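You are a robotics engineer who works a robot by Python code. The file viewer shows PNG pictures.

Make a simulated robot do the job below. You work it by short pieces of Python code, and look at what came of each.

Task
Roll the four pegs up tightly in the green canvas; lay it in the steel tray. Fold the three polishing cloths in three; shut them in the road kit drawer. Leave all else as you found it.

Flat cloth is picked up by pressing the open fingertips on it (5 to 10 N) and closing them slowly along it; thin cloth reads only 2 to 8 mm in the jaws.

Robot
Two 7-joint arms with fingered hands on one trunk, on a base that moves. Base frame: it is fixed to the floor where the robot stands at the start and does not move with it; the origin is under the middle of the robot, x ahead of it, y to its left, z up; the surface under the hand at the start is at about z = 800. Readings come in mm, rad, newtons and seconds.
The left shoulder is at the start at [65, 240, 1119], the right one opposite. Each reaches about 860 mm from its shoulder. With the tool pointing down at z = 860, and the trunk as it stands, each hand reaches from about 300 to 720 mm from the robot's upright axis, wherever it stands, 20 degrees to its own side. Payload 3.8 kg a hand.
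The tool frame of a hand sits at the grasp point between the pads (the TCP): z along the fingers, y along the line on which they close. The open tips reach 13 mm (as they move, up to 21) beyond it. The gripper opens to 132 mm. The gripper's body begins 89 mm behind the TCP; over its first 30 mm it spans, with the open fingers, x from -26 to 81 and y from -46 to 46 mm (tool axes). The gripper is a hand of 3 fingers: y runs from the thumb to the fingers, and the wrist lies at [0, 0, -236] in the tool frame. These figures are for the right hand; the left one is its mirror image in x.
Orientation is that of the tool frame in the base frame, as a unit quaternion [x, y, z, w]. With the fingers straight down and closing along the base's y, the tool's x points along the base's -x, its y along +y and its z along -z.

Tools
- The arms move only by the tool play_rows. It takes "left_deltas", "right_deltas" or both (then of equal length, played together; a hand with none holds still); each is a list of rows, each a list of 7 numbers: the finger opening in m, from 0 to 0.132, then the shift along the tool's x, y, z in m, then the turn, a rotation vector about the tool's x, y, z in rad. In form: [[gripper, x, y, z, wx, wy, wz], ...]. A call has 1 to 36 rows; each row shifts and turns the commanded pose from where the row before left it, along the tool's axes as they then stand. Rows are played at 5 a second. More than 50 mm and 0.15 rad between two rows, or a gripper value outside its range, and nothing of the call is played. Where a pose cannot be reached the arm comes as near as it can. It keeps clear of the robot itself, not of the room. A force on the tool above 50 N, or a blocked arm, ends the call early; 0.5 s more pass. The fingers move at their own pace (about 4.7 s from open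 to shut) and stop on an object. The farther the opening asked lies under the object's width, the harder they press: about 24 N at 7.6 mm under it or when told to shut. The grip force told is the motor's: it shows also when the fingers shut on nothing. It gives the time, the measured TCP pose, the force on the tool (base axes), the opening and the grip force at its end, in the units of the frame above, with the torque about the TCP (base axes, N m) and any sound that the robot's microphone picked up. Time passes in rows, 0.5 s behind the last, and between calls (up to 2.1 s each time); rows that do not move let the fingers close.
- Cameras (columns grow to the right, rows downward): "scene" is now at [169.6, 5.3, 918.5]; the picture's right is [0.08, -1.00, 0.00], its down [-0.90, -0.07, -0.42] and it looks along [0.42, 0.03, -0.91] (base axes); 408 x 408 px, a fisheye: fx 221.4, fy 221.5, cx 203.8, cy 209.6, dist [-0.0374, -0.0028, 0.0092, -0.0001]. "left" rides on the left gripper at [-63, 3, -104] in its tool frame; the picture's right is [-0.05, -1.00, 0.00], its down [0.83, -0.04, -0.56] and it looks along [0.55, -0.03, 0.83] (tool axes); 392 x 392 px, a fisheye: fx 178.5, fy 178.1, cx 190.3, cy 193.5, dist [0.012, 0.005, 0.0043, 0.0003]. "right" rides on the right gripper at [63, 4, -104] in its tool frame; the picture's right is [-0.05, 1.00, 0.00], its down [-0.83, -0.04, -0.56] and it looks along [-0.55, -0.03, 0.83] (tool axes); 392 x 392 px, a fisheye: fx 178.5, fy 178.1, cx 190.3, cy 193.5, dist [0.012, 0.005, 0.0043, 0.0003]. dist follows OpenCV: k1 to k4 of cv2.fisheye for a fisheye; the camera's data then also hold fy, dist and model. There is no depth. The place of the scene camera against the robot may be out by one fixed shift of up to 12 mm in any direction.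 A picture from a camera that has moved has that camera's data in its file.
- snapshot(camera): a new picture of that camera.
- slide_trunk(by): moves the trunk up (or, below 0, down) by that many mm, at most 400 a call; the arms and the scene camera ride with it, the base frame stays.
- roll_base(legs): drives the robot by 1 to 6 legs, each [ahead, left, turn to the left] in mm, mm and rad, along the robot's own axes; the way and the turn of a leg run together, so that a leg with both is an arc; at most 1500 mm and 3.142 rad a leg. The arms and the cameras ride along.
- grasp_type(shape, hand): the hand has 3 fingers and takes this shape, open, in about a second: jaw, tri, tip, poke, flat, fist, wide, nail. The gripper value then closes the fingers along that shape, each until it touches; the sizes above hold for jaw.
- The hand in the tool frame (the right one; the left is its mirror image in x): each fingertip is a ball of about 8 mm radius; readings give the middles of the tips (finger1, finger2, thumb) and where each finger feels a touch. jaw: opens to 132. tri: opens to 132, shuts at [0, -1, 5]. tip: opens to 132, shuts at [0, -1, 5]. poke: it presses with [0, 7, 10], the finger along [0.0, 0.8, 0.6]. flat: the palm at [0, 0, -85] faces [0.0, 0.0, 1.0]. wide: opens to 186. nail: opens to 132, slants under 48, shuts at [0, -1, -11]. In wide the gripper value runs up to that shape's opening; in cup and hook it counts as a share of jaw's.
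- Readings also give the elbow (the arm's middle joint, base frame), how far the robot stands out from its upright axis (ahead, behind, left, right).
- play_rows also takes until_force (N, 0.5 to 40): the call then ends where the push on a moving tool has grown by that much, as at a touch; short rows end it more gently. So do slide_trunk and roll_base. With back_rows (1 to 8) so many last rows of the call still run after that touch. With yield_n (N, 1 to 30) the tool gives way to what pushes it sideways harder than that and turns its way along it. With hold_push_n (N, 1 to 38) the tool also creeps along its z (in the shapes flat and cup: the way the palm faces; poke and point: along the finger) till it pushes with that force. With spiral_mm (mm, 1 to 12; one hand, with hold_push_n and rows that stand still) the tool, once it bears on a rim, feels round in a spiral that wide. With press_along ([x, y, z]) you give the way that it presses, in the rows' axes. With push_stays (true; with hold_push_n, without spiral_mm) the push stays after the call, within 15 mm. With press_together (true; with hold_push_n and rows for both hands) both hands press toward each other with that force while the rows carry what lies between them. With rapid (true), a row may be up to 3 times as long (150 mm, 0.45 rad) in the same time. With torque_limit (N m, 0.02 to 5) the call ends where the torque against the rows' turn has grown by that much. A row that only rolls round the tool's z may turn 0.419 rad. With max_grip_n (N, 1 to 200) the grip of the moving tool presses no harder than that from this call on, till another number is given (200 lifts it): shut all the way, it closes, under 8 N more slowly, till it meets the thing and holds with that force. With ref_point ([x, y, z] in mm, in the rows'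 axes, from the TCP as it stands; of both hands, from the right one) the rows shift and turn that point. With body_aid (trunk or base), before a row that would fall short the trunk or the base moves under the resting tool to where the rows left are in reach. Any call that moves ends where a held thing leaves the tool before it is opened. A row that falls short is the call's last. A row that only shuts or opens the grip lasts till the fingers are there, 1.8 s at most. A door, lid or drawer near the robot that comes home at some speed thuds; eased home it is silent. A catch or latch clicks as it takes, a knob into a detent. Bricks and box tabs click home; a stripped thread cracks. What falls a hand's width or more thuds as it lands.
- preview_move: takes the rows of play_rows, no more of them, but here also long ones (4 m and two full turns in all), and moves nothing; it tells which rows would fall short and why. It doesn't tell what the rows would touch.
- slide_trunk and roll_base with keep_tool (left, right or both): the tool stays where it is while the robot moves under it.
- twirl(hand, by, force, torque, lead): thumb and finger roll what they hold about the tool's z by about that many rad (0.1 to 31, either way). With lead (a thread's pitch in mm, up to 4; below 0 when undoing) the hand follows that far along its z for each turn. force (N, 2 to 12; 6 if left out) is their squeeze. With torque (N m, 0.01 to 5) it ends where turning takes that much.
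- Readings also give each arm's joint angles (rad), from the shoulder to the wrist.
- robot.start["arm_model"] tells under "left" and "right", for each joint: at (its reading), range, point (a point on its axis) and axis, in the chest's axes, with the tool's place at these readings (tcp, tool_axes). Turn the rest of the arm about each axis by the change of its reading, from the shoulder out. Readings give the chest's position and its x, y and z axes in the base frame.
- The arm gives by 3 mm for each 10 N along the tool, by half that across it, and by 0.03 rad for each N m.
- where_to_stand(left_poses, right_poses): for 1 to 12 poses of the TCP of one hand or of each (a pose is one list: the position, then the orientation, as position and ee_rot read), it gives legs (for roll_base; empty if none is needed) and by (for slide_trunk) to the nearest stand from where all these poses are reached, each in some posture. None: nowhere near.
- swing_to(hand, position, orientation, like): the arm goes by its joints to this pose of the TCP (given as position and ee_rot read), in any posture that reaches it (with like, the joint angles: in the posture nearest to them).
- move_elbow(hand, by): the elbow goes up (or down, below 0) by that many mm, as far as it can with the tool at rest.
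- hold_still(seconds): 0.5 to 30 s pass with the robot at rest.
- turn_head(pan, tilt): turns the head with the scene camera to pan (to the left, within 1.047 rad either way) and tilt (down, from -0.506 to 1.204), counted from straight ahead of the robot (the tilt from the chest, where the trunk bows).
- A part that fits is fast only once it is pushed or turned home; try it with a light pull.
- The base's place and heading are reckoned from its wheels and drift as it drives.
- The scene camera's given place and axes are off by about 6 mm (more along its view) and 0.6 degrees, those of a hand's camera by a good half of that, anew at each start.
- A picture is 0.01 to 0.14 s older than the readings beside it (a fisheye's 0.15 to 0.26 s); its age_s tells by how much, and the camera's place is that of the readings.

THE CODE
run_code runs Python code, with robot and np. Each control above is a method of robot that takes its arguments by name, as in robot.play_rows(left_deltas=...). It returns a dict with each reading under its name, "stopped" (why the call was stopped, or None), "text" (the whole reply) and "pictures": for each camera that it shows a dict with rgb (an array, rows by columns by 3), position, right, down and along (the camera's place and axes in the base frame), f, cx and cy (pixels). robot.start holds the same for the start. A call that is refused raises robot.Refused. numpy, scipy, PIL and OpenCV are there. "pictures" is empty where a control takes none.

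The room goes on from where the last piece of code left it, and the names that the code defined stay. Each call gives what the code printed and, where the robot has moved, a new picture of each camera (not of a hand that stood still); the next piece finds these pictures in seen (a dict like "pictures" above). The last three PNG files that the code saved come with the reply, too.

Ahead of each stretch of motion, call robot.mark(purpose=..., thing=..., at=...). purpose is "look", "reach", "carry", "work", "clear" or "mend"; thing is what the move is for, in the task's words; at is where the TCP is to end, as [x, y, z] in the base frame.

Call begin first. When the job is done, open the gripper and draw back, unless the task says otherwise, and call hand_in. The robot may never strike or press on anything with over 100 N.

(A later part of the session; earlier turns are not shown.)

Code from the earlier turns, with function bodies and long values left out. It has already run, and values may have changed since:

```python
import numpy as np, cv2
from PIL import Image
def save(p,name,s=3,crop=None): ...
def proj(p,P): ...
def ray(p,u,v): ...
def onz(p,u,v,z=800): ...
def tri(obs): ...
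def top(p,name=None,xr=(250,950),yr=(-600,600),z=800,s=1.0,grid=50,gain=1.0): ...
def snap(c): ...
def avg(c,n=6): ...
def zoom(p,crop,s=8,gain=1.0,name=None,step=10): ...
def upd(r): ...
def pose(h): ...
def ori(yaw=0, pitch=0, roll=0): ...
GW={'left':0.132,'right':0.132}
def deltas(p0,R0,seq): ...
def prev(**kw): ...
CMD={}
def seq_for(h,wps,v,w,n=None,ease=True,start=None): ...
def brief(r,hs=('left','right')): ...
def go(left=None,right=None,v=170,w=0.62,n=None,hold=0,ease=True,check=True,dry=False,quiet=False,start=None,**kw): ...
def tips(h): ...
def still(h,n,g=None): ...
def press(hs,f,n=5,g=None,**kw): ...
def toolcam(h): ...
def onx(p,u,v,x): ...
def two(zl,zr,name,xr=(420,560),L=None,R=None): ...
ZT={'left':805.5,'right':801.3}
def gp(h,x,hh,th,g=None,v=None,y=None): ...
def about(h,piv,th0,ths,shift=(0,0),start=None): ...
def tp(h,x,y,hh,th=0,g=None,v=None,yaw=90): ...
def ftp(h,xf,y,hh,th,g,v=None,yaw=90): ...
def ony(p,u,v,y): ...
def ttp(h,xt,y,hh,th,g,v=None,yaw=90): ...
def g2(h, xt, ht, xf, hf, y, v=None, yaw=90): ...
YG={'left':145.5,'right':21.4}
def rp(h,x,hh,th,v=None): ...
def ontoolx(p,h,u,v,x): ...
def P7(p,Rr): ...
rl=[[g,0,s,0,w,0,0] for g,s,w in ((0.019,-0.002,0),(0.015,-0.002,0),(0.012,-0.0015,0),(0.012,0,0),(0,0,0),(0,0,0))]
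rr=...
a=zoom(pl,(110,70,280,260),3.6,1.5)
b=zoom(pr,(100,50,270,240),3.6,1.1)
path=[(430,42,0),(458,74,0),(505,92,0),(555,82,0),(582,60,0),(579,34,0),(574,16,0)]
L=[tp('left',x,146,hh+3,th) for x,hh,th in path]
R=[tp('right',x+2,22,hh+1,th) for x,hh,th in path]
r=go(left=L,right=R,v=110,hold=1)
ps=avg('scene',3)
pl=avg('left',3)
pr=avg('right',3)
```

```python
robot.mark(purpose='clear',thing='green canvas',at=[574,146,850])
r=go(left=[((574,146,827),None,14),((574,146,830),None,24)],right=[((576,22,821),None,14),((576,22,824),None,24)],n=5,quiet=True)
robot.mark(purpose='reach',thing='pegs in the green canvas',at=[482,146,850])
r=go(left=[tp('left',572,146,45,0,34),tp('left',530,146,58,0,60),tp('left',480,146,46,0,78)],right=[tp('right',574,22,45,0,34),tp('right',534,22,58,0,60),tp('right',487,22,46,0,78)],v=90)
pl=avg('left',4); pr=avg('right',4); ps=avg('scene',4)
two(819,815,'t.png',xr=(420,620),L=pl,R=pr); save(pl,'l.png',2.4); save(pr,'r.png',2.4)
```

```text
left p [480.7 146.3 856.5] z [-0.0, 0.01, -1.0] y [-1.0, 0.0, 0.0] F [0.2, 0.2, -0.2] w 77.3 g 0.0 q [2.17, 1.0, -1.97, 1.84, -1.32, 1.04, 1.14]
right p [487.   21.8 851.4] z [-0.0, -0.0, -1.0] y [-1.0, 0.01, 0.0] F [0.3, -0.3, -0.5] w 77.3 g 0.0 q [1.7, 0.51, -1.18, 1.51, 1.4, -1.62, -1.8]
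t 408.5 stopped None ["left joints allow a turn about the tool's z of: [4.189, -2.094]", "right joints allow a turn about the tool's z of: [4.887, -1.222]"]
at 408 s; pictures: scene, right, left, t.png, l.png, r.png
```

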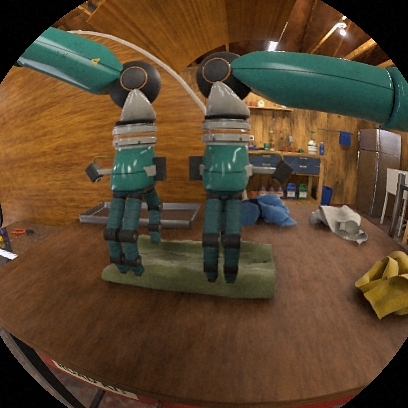

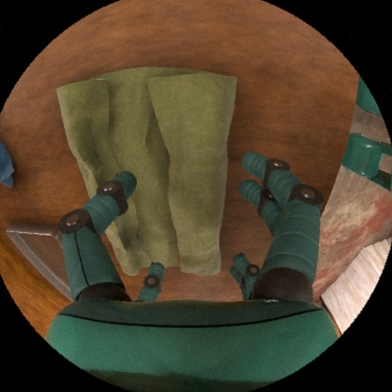

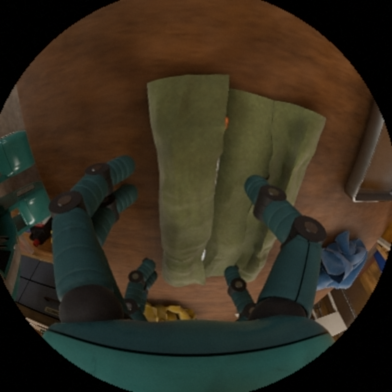

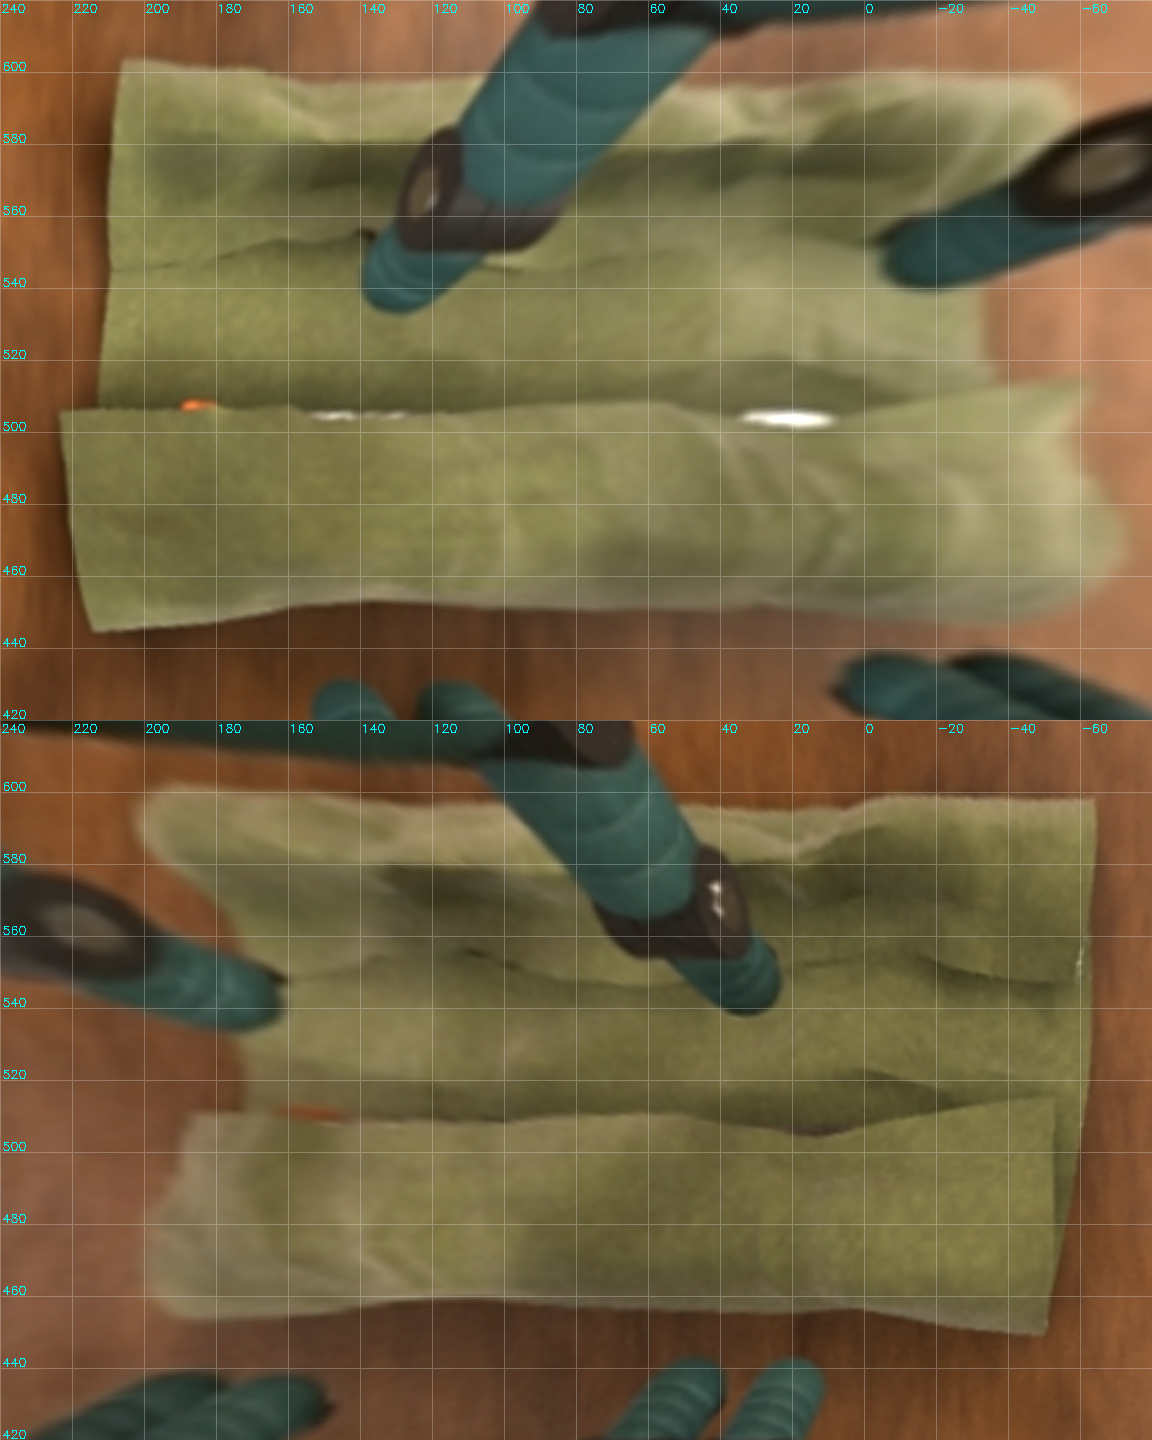

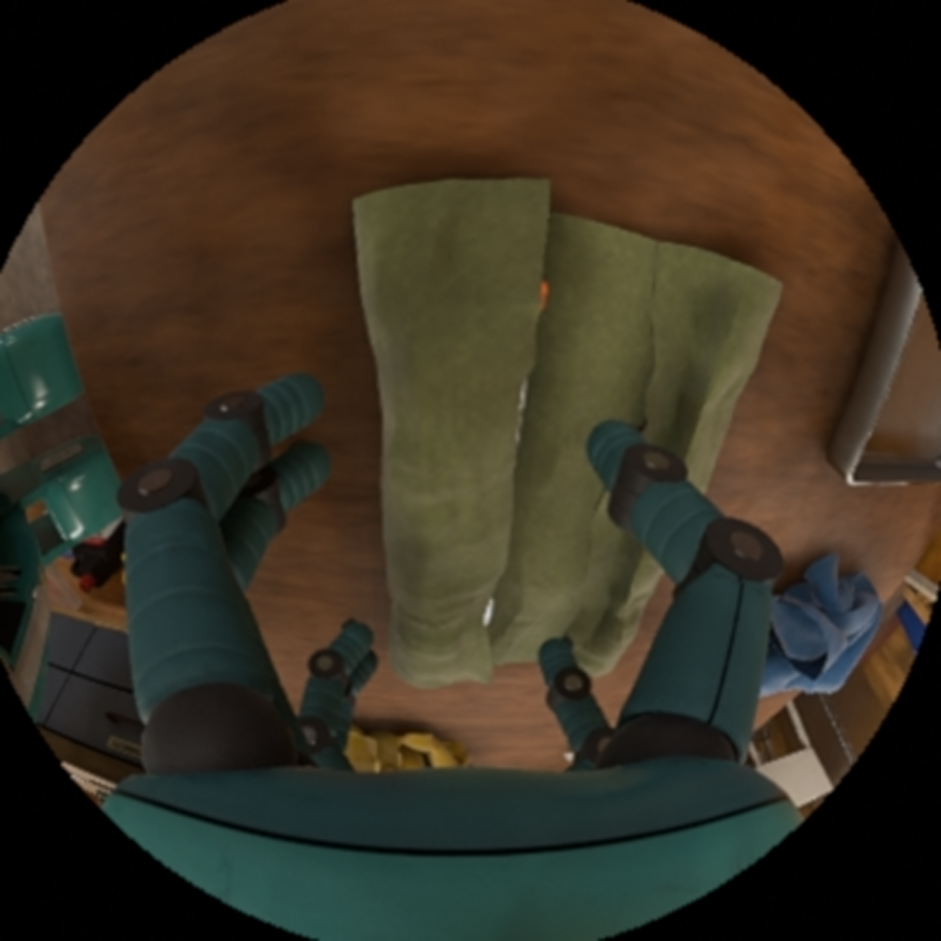

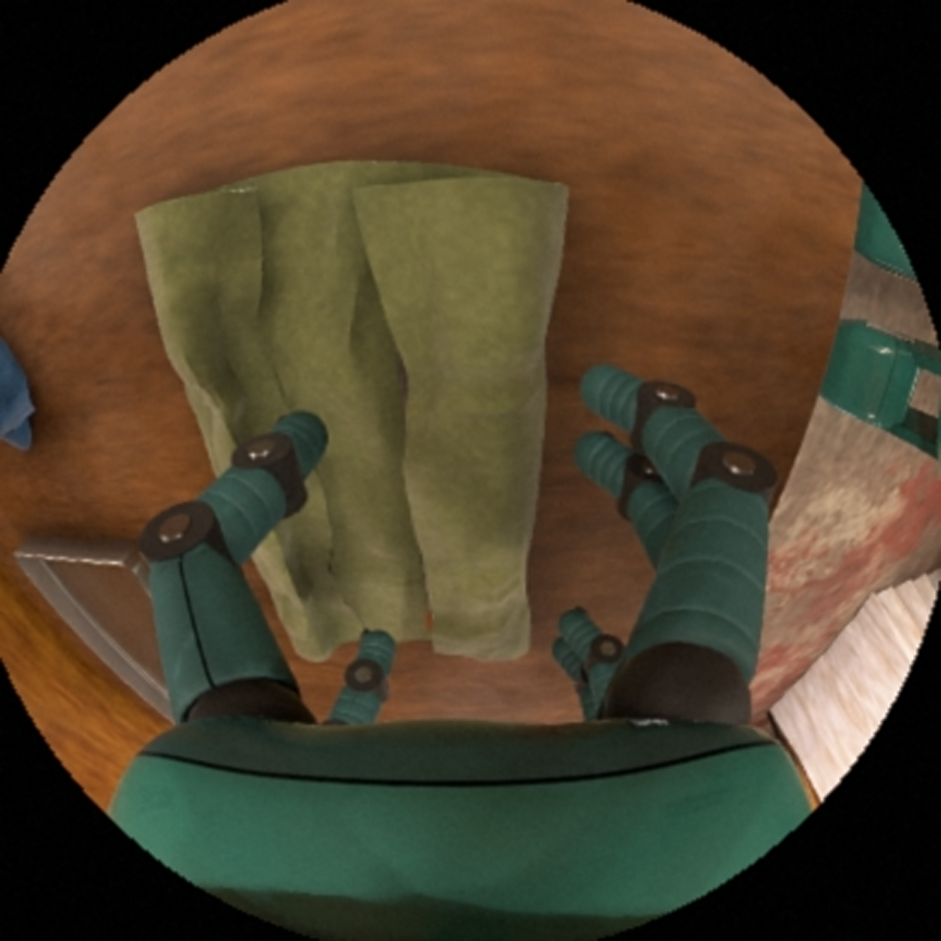

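```python
robot.mark(purpose='reach',thing='pegs in the green canvas',at=[484,146,821])
r=go(left=[tp('left',481,146,24,0,68),tp('left',482,146,10.8,0,64,45)],right=[tp('right',487.5,22,24,0,68),tp('right',488.5,22,11.2,0,64,45)],v=70,hold=1)
print(tips('left'),tips('right'))
robot.mark(purpose='work',thing='pegs in the green canvas',at=[484,146,821])
r=go(left=[tp('left',484,146,10.8,0,36)],right=[tp('right',490,22,11.2,0,36)],n=6,hold=4,max_grip_n=2)
print(tips('left'),tips('right'))
pl=avg('left',4); pr=avg('right',4); ps=avg('scene',4)
save(ps,'s.png',2.4); save(pl,'l.png',2.4); save(pr,'r.png',2.4)
```

```text
left p [481.6 146.3 820.4] z [0.0, -0.0, -1.0] y [-1.0, 0.0, -0.0] F [0.2, 0.1, -0.1] w 63.8 g 0.0 q [2.11, 0.96, -2.0, 1.82, -1.37, 0.97, 1.16]
right p [488.7  22.3 817.4] z [0.01, 0.0, -1.0] y [-1.0, -0.01, -0.01] F [0.0, -0.2, -0.1] w 63.8 g 0.0 q [1.66, 0.5, -1.23, 1.48, 1.36, -1.56, -1.83]
t 410.1 stopped None ["left joints allow a turn about the tool's z of: [4.189, -2.094]", "right joints allow a turn about the tool's z of: [5.061, -1.047]"]
[[441.9 159.  815.1]
 [441.9 134.6 814.8]
 [522.1 146.6 816. ]] [[448.4   9.9 811.1]
 [448.5  33.5 812.9]
 [529.7  22.4 813.3]]
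left p [483.9 145.8 820.8] z [-0.0, -0.0, -1.0] y [-1.0, 0.0, -0.0] F [0.0, 0.2, -0.1] w 41.7 g 2.2 q [2.11, 0.96, -2.0, 1.81, -1.37, 0.97, 1.15]
right p [490.1  22.2 816.9] z [-0.0, 0.0, -1.0] y [-1.0, 0.0, 0.0] F [-0.9, -0.5, 1.1] w 41.7 g 2.2 q [1.66, 0.49, -1.23, 1.47, 1.36, -1.56, -1.83]
t 417.1 stopped None ['left_mean force: [-0.13, 0.27, -0.17]', 'left_touch: [-, -, [0.4, -21.9, 3.8]]', 'right_mean force: [-0.98, -0.4, 1.21]', 'right_touch: [-, -, [0.3, -20.5, 3.7]]', "left joints allow a turn about the tool's z of: [4.189, -2.094]", "right joints allow a turn about the tool's z of: [5.061, -1.047]"]
[[454.3 157.3 815.9]
 [455.7 133.5 815.6]
 [512.  145.4 816.7]] [[460.7  10.4 811.8]
 [460.7  33.9 811.7]
 [519.1  22.  812.2]]
at 417 s; pictures: scene, right, left, s.png, l.png, r.png
```

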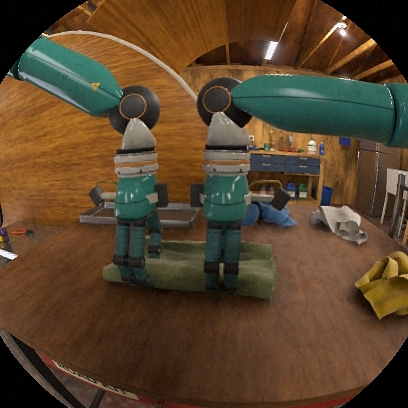

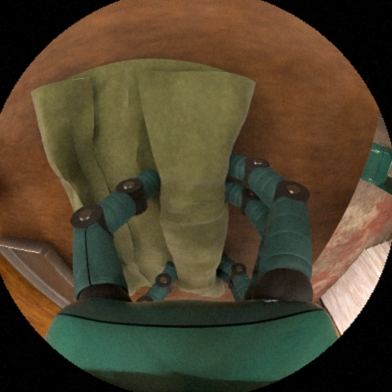

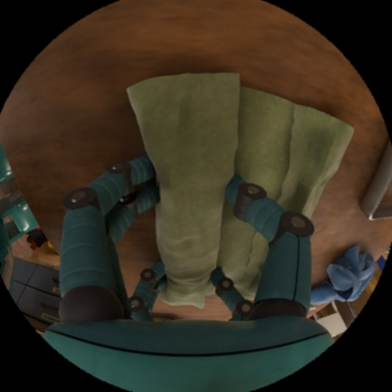

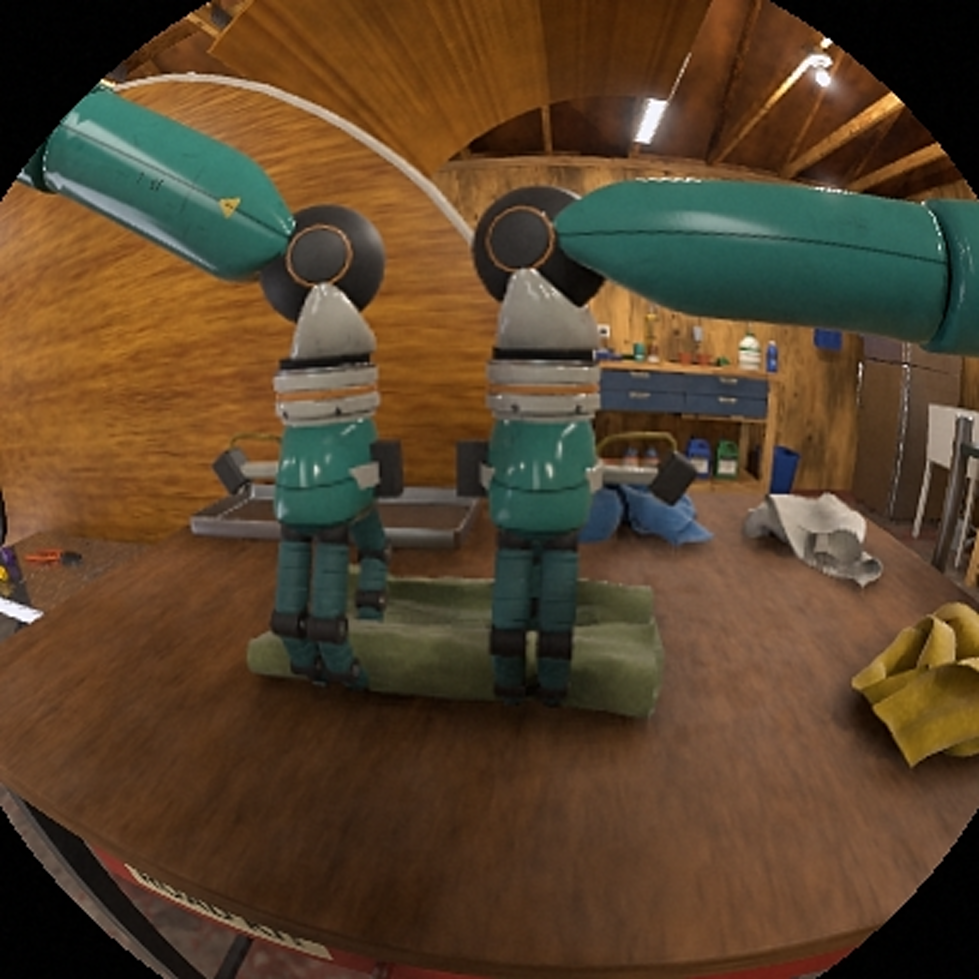

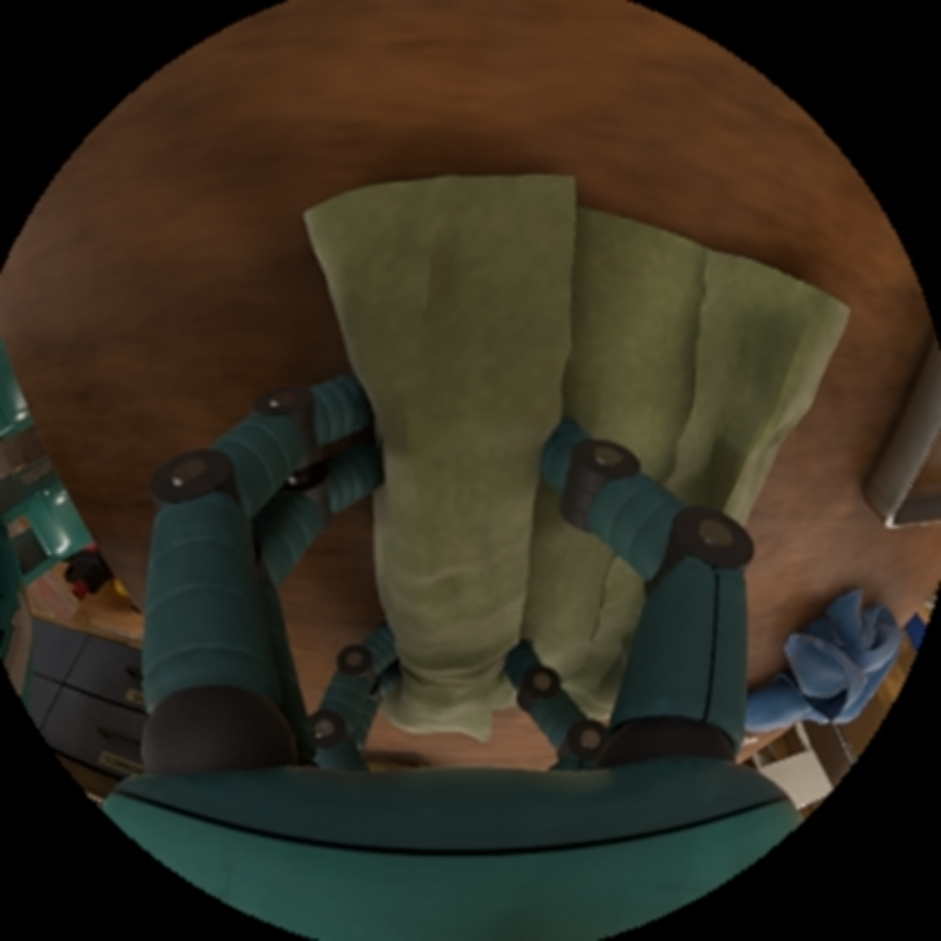

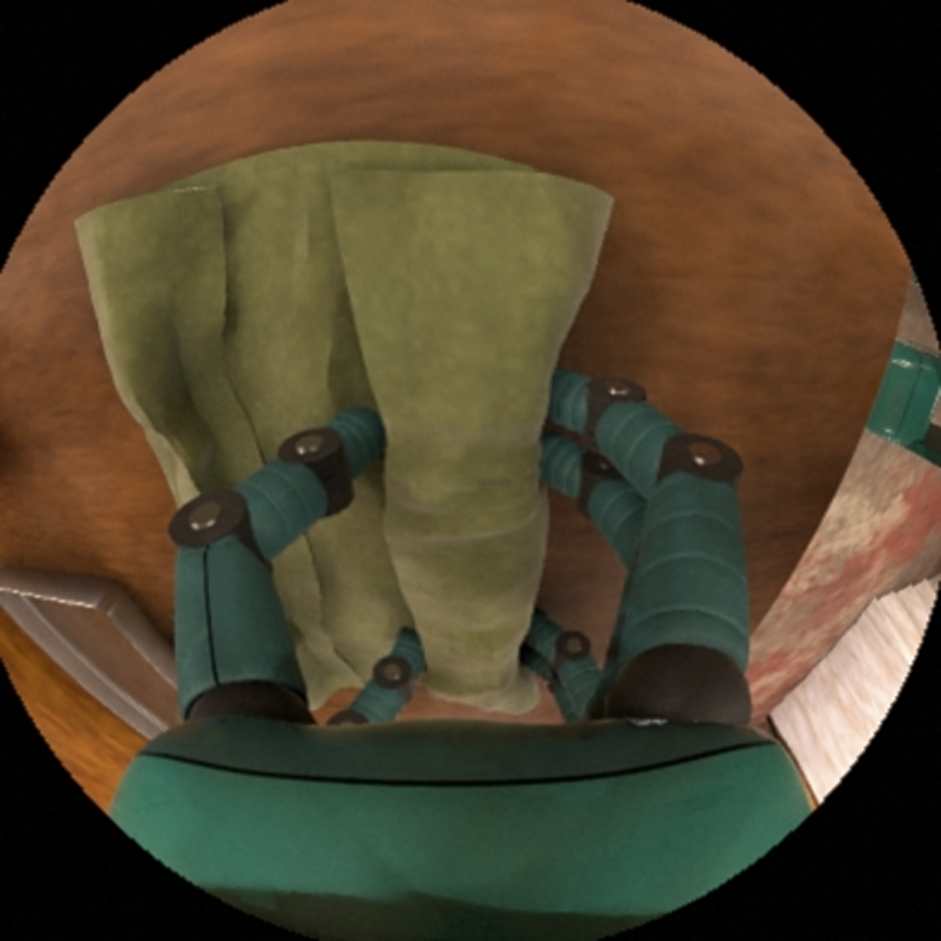

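```python
def about_f(h,xf,hf,th,L,y,g,v=None):
    # pose with finger-tip centre at (xf,hf), tips L apart, pitch th, commanded opening g
    Rr=ori(90,th); c=np.array([xf,y,ZT[h]+hf]); p=c-Rr.apply([0,L/2,5.0])
    return (p,Rr,g) if v is None else (p,Rr,g,v)
robot.mark(purpose='work',thing='pegs in the green canvas',at=[482,146,828])
r=go(left=[about_f('left',455,10.3,-7,57.5,146,36),about_f('left',455,10.3,-14.5,57.5,146,35)],right=[about_f('right',461,10.7,-7,58,22,36),about_f('right',461,10.7,-14.5,58,22,35)],n=8,hold=3,max_grip_n=1.4)
print(tips('left'),tips('right'))
pl=avg('left',4); pr=avg('right',4); ps=avg('scene',4)
save(ps,'s.png',2.4); save(pl,'l.png',2.4); save(pr,'r.png',2.4)
```

```text
left p [481.8 145.1 828.7] z [0.25, 0.0, -0.97] y [-0.97, -0.01, -0.25] F [-0.1, -0.7, 1.2] w 35.3 g 1.2 q [2.2, 0.99, -2.09, 2.05, -1.78, 0.87, 1.57]
right p [487.7  21.4 824.5] z [0.25, 0.0, -0.97] y [-0.97, -0.0, -0.25] F [-0.8, -0.2, 0.6] w 37.8 g 1.2 q [1.67, 0.55, -1.29, 1.72, 1.13, -1.52, -1.62]
t 419.8 stopped None ['left_mean force: [-0.03, -0.7, 0.71]', 'left_touch: [-, -, [0.0, -20.7, 9.7]]', 'right_mean force: [-0.86, -0.21, 0.21]', "left joints allow a turn about the tool's z of: [4.538, -1.396]", "right joints allow a turn about the tool's z of: [5.061, -1.396]"]
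[[457.1 156.4 816.8]
 [458.1 132.8 817. ]
 [508.8 145.4 830.7]] [[462.8   9.8 813. ]
 [462.2  33.2 812.8]
 [515.6  21.5 827.3]]
at 422 s; pictures: scene, right, left, s.png, l.png, r.png
```

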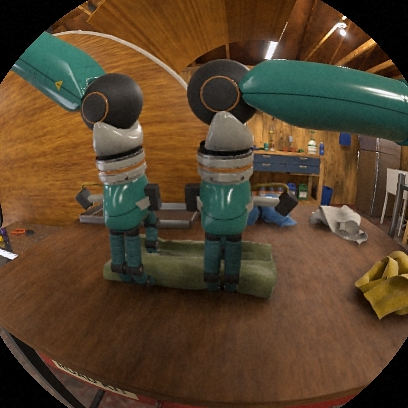

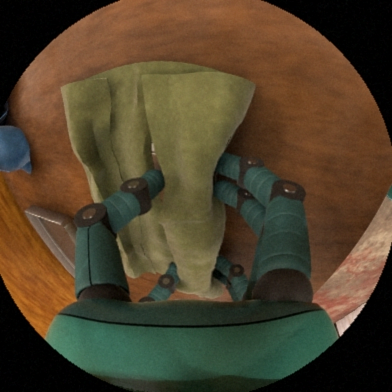

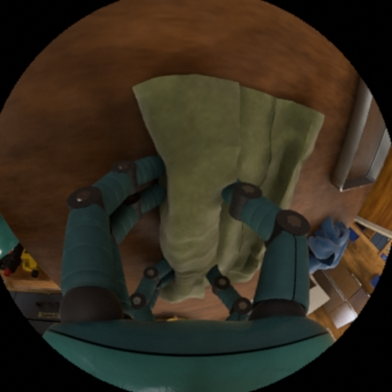

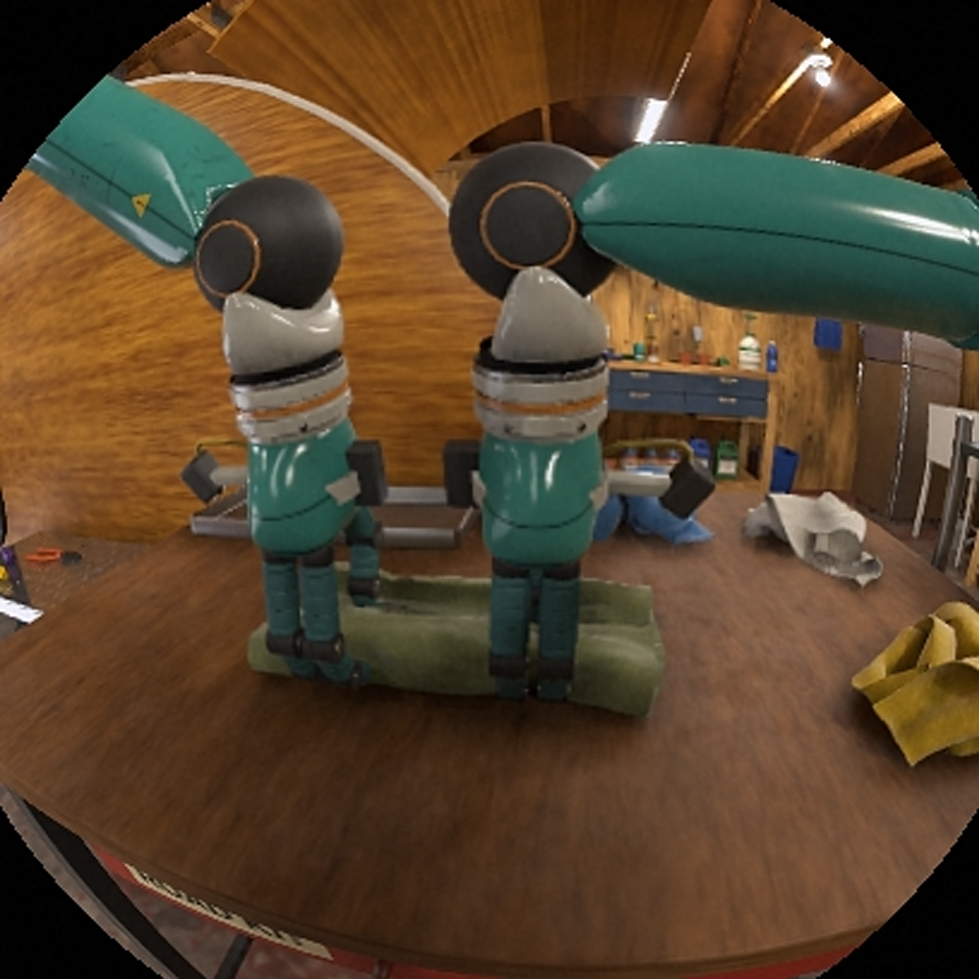

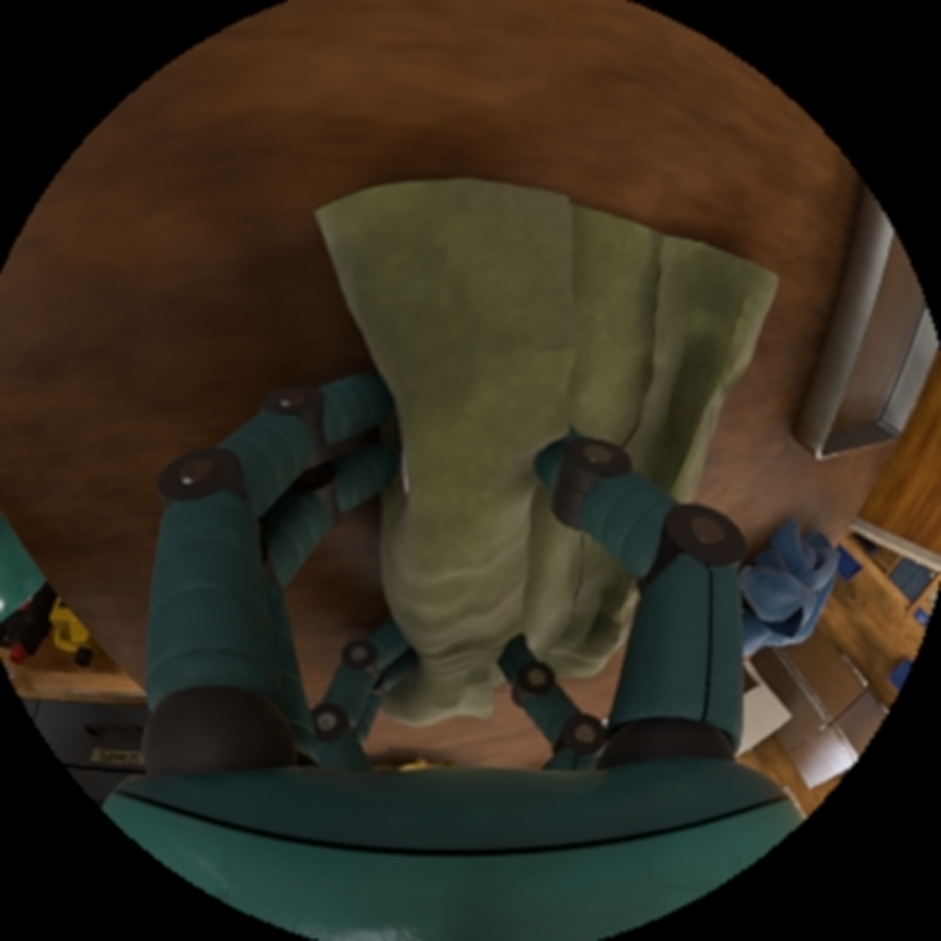

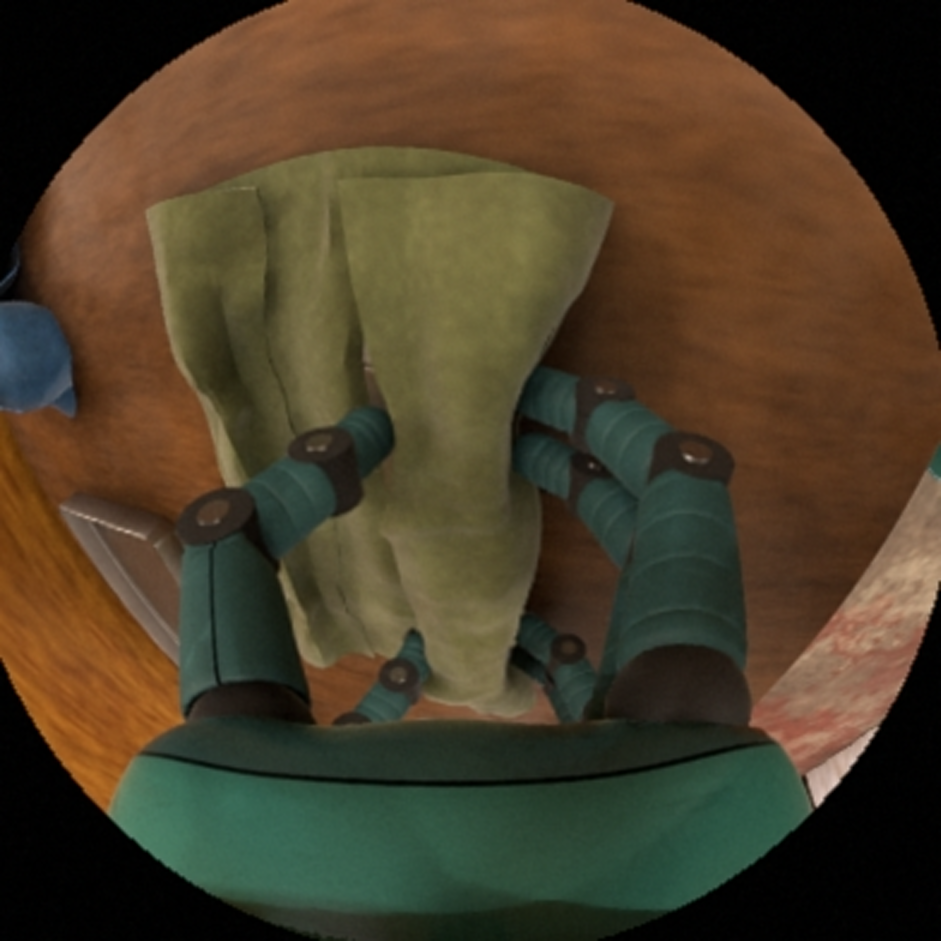

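```python
pl=avg('left',10); pr=avg('right',10)
zoom(pl,(140,120,280,310),s=6,gain=1.8,name='l.png'); zoom(pr,(110,110,250,310),s=6,gain=1.4,name='r.png')
two(825,821,'t.png',xr=(430,560),L=pl,R=pr)
```

```text
at 422 s; pictures: l.png, r.png, t.png
```

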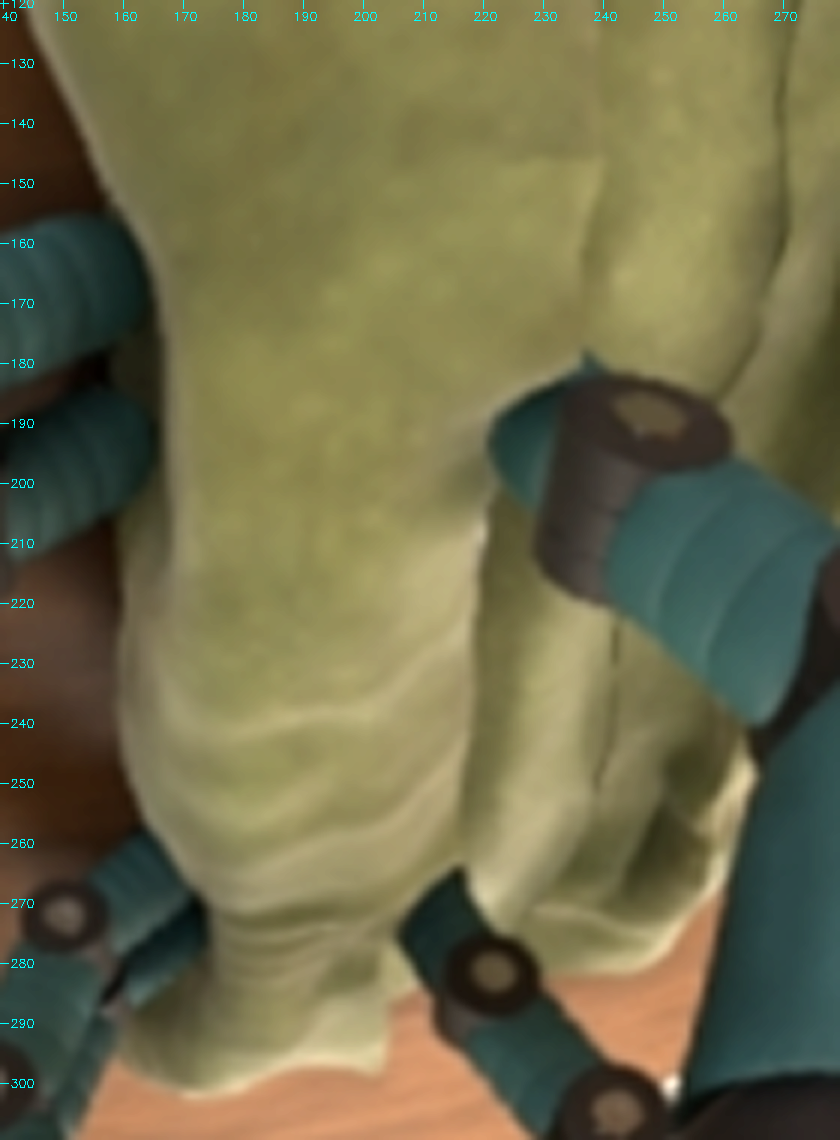

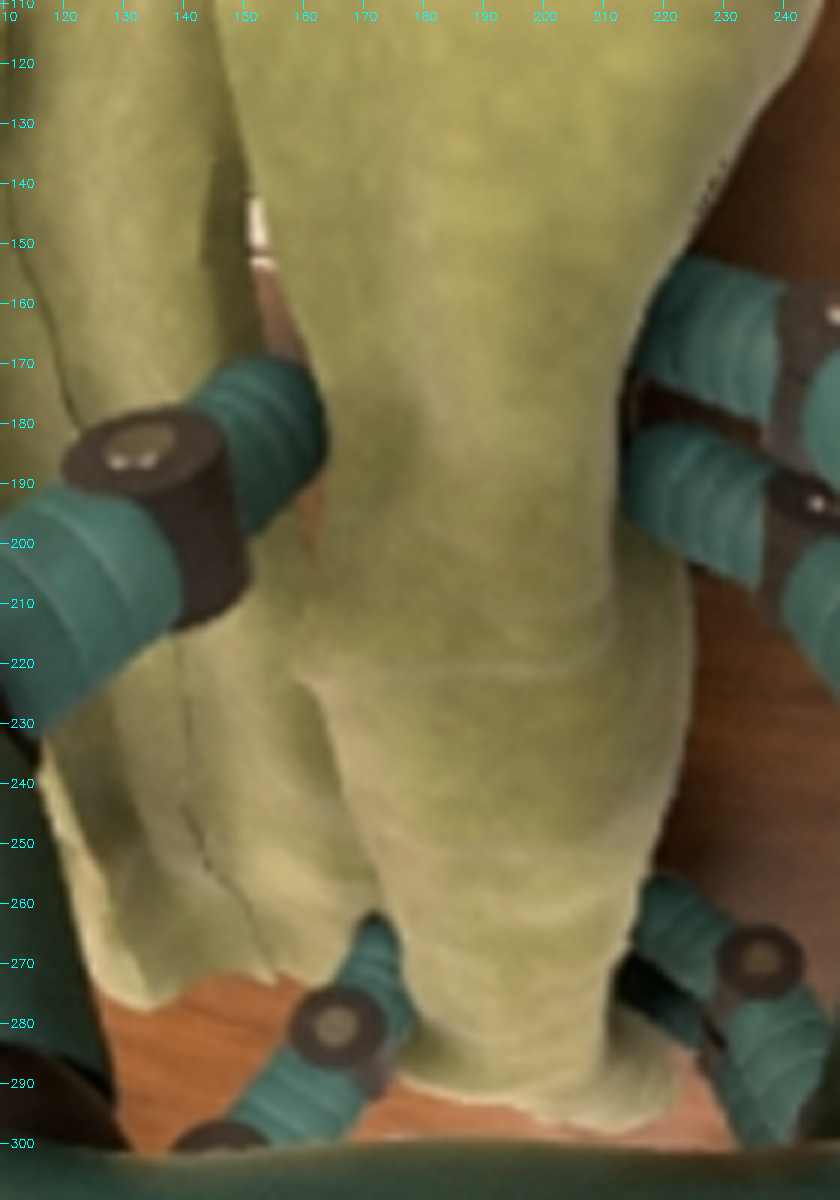

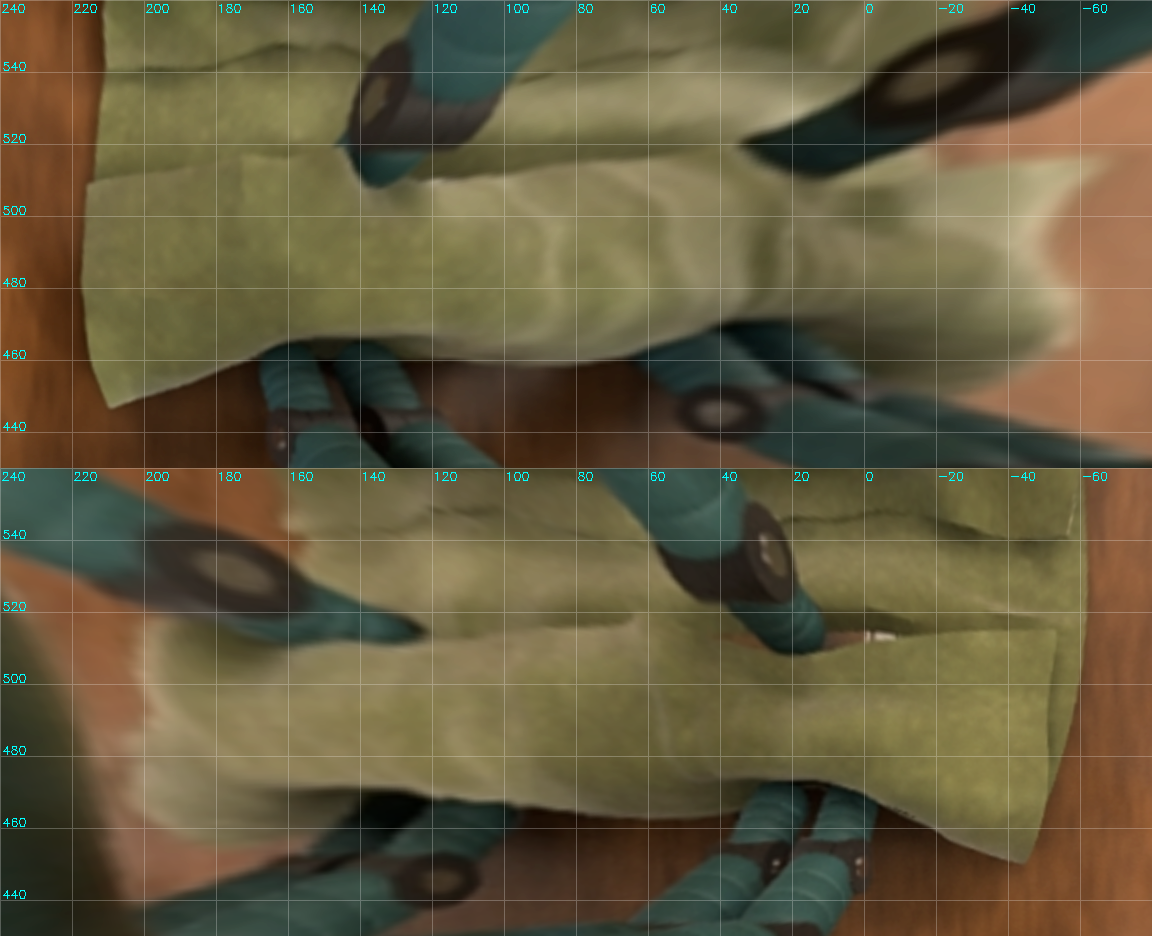

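```python
robot.mark(purpose='work',thing='pegs in the green canvas',at=[484,146,820])
r=go(left=[g2('left',519,22,453,11,146),g2('left',518,10.2,452.5,9.6,146,30)],right=[g2('right',525,22,459,11,22),g2('right',525,10.4,458.5,10,22,30)],v=40,hold=1,max_grip_n=4,quiet=True)
print(tips('left'),tips('right'))
r=go(left=[tp('left',484.5,146,9.8,0,35)],right=[tp('right',490.5,22,10.2,0,35)],n=3,hold=3,max_grip_n=4)
print(tips('left'),tips('right'))
pl=avg('left',4); pr=avg('right',4); ps=avg('scene',4)
two(825,821,'t.png',xr=(430,560),L=pl,R=pr)
```

```text
[[452.8 158.2 814.9]
 [452.8 134.3 814.9]
 [519.5 145.5 816.2]] [[459.5  10.  809.3]
 [459.8  34.5 810.1]
 [526.4  22.1 811.6]]
left p [485.  145.9 819.4] z [0.0, 0.0, -1.0] y [-1.0, 0.0, -0.0] F [-0.1, 0.1, 1.2] w 40.3 g 4.1 q [2.12, 0.95, -2.02, 1.8, -1.36, 0.96, 1.15]
right p [490.1  21.9 815.8] z [0.0, -0.01, -1.0] y [-1.0, -0.0, -0.0] F [0.0, -0.3, -0.6] w 41.2 g 3.8 q [1.67, 0.49, -1.23, 1.47, 1.36, -1.56, -1.83]
t 424.2 stopped None ['left_mean force: [-0.15, 0.08, 1.26]', 'left_touch: [-, -, [0.3, -23.2, 3.7]]', 'right_mean force: [-0.25, -0.02, -0.39]', 'right_touch: [-, -, [0.4, -21.2, 4.2]]', "left joints allow a turn about the tool's z of: [4.189, -2.094]", "right joints allow a turn about the tool's z of: [5.061, -1.047]"]
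[[456.8 157.7 814.7]
 [458.3 133.6 815. ]
 [515.  145.4 815. ]] [[461.9  10.3 810.5]
 [462.1  34.1 810.2]
 [518.8  21.9 812.2]]
at 427 s; pictures: scene, right, left, t.png
```

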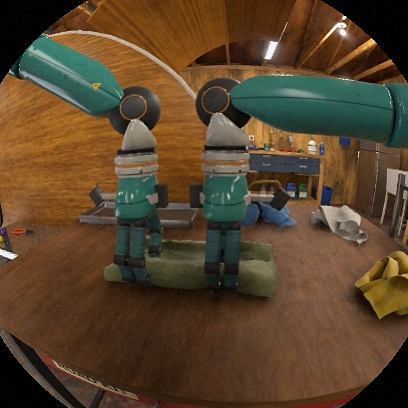

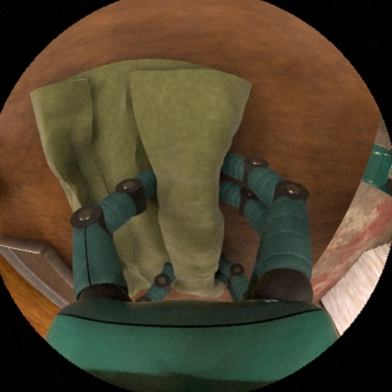

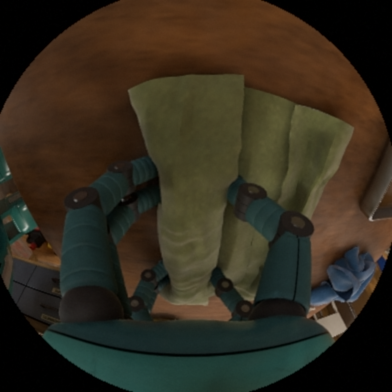

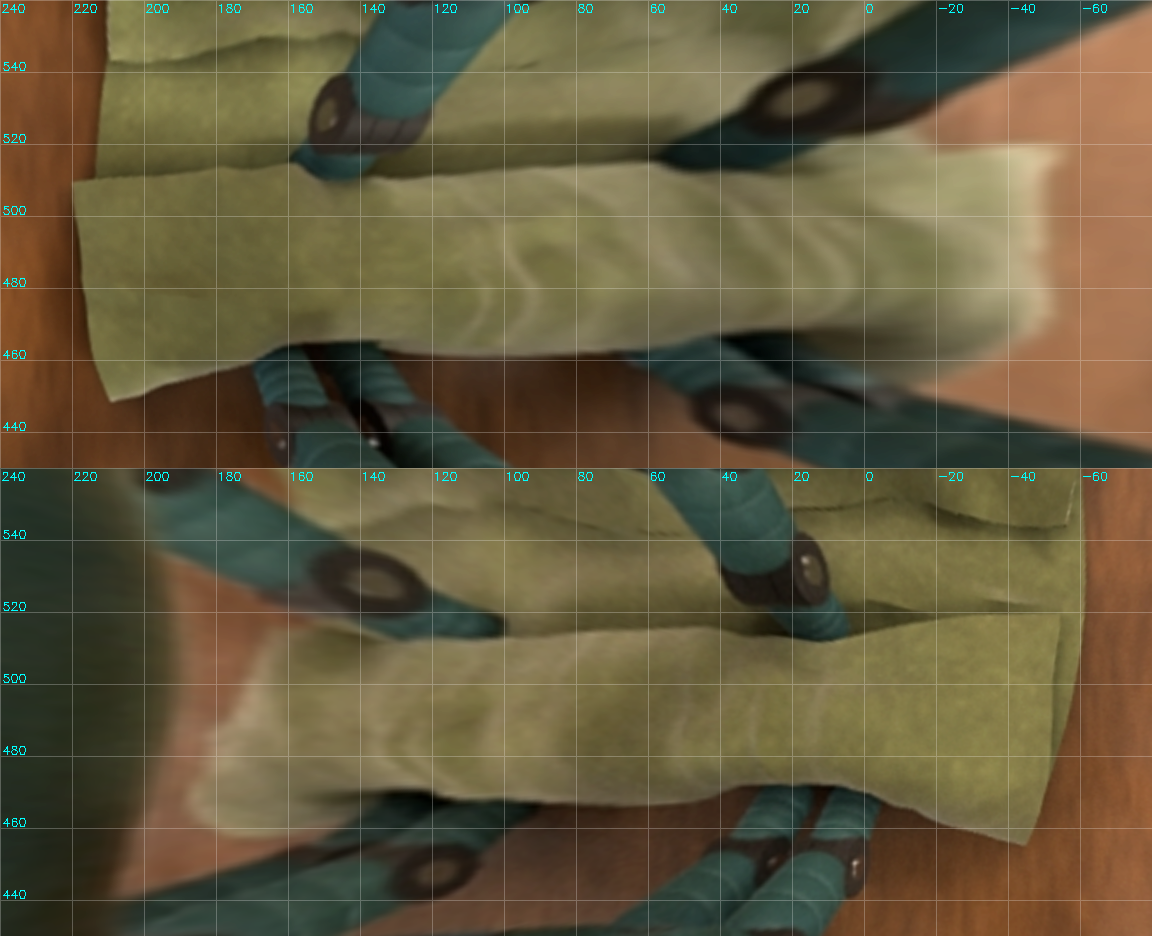

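```python
def about_t(h,xt,ht,th,L,y,g,v=None):
    Rr=ori(90,th); c=np.array([xt,y,ZT[h]+ht]); p=c-Rr.apply([0,-L/2,4.3])
    return (p,Rr,g) if v is None else (p,Rr,g,v)
r=go(left=[about_t('left',514,9.8,7,57,146,34),about_t('left',514,9.8,14,56,146,33)],right=[about_t('right',519.5,10.3,7,57,22,34),about_t('right',519.5,10.3,14,56,22,33)],n=10,hold=2,max_grip_n=4)
print(tips('left'),tips('right'))
pl=avg('left',4); pr=avg('right',4); ps=avg('scene',4)
zoom(ps,(90,230,290,320),s=6,gain=1.3,name='s.png'); save(pl,'l.png',2.4); save(pr,'r.png',2.4)
```

```text
left p [487.9 145.6 826.2] z [-0.24, -0.0, -0.97] y [-0.97, -0.0, 0.24] F [1.4, 1.5, 3.5] w 38.6 g 3.9 q [2.04, 0.88, -1.92, 1.53, -1.07, 1.2, 0.86]
right p [493.6  21.6 822.4] z [-0.24, 0.0, -0.97] y [-0.97, -0.0, 0.24] F [0.9, -0.5, 0.1] w 36.1 g 3.6 q [1.68, 0.4, -1.17, 1.16, 1.55, -1.67, -2.05]
t 431.1 stopped None ['left_mean force: [0.99, 1.34, 2.6]', 'left_touch: [-, -, [-0.5, -21.2, 6.0]]', 'right_mean force: [0.74, -0.34, -0.09]', 'right_touch: [-, -, [0.1, -19.3, 6.8]]', "left joints allow a turn about the tool's z of: [3.84, -2.443]", "right joints allow a turn about the tool's z of: [5.061, -0.873]"]
[[461.1 157.1 827.1]
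 [461.2 133.7 827.7]
 [513.9 145.5 815.8]] [[468.    9.  823.6]
 [467.6  32.7 823.5]
 [518.8  21.4 812.3]]
at 431 s; pictures: scene, right, left, s.png, l.png, r.png
```

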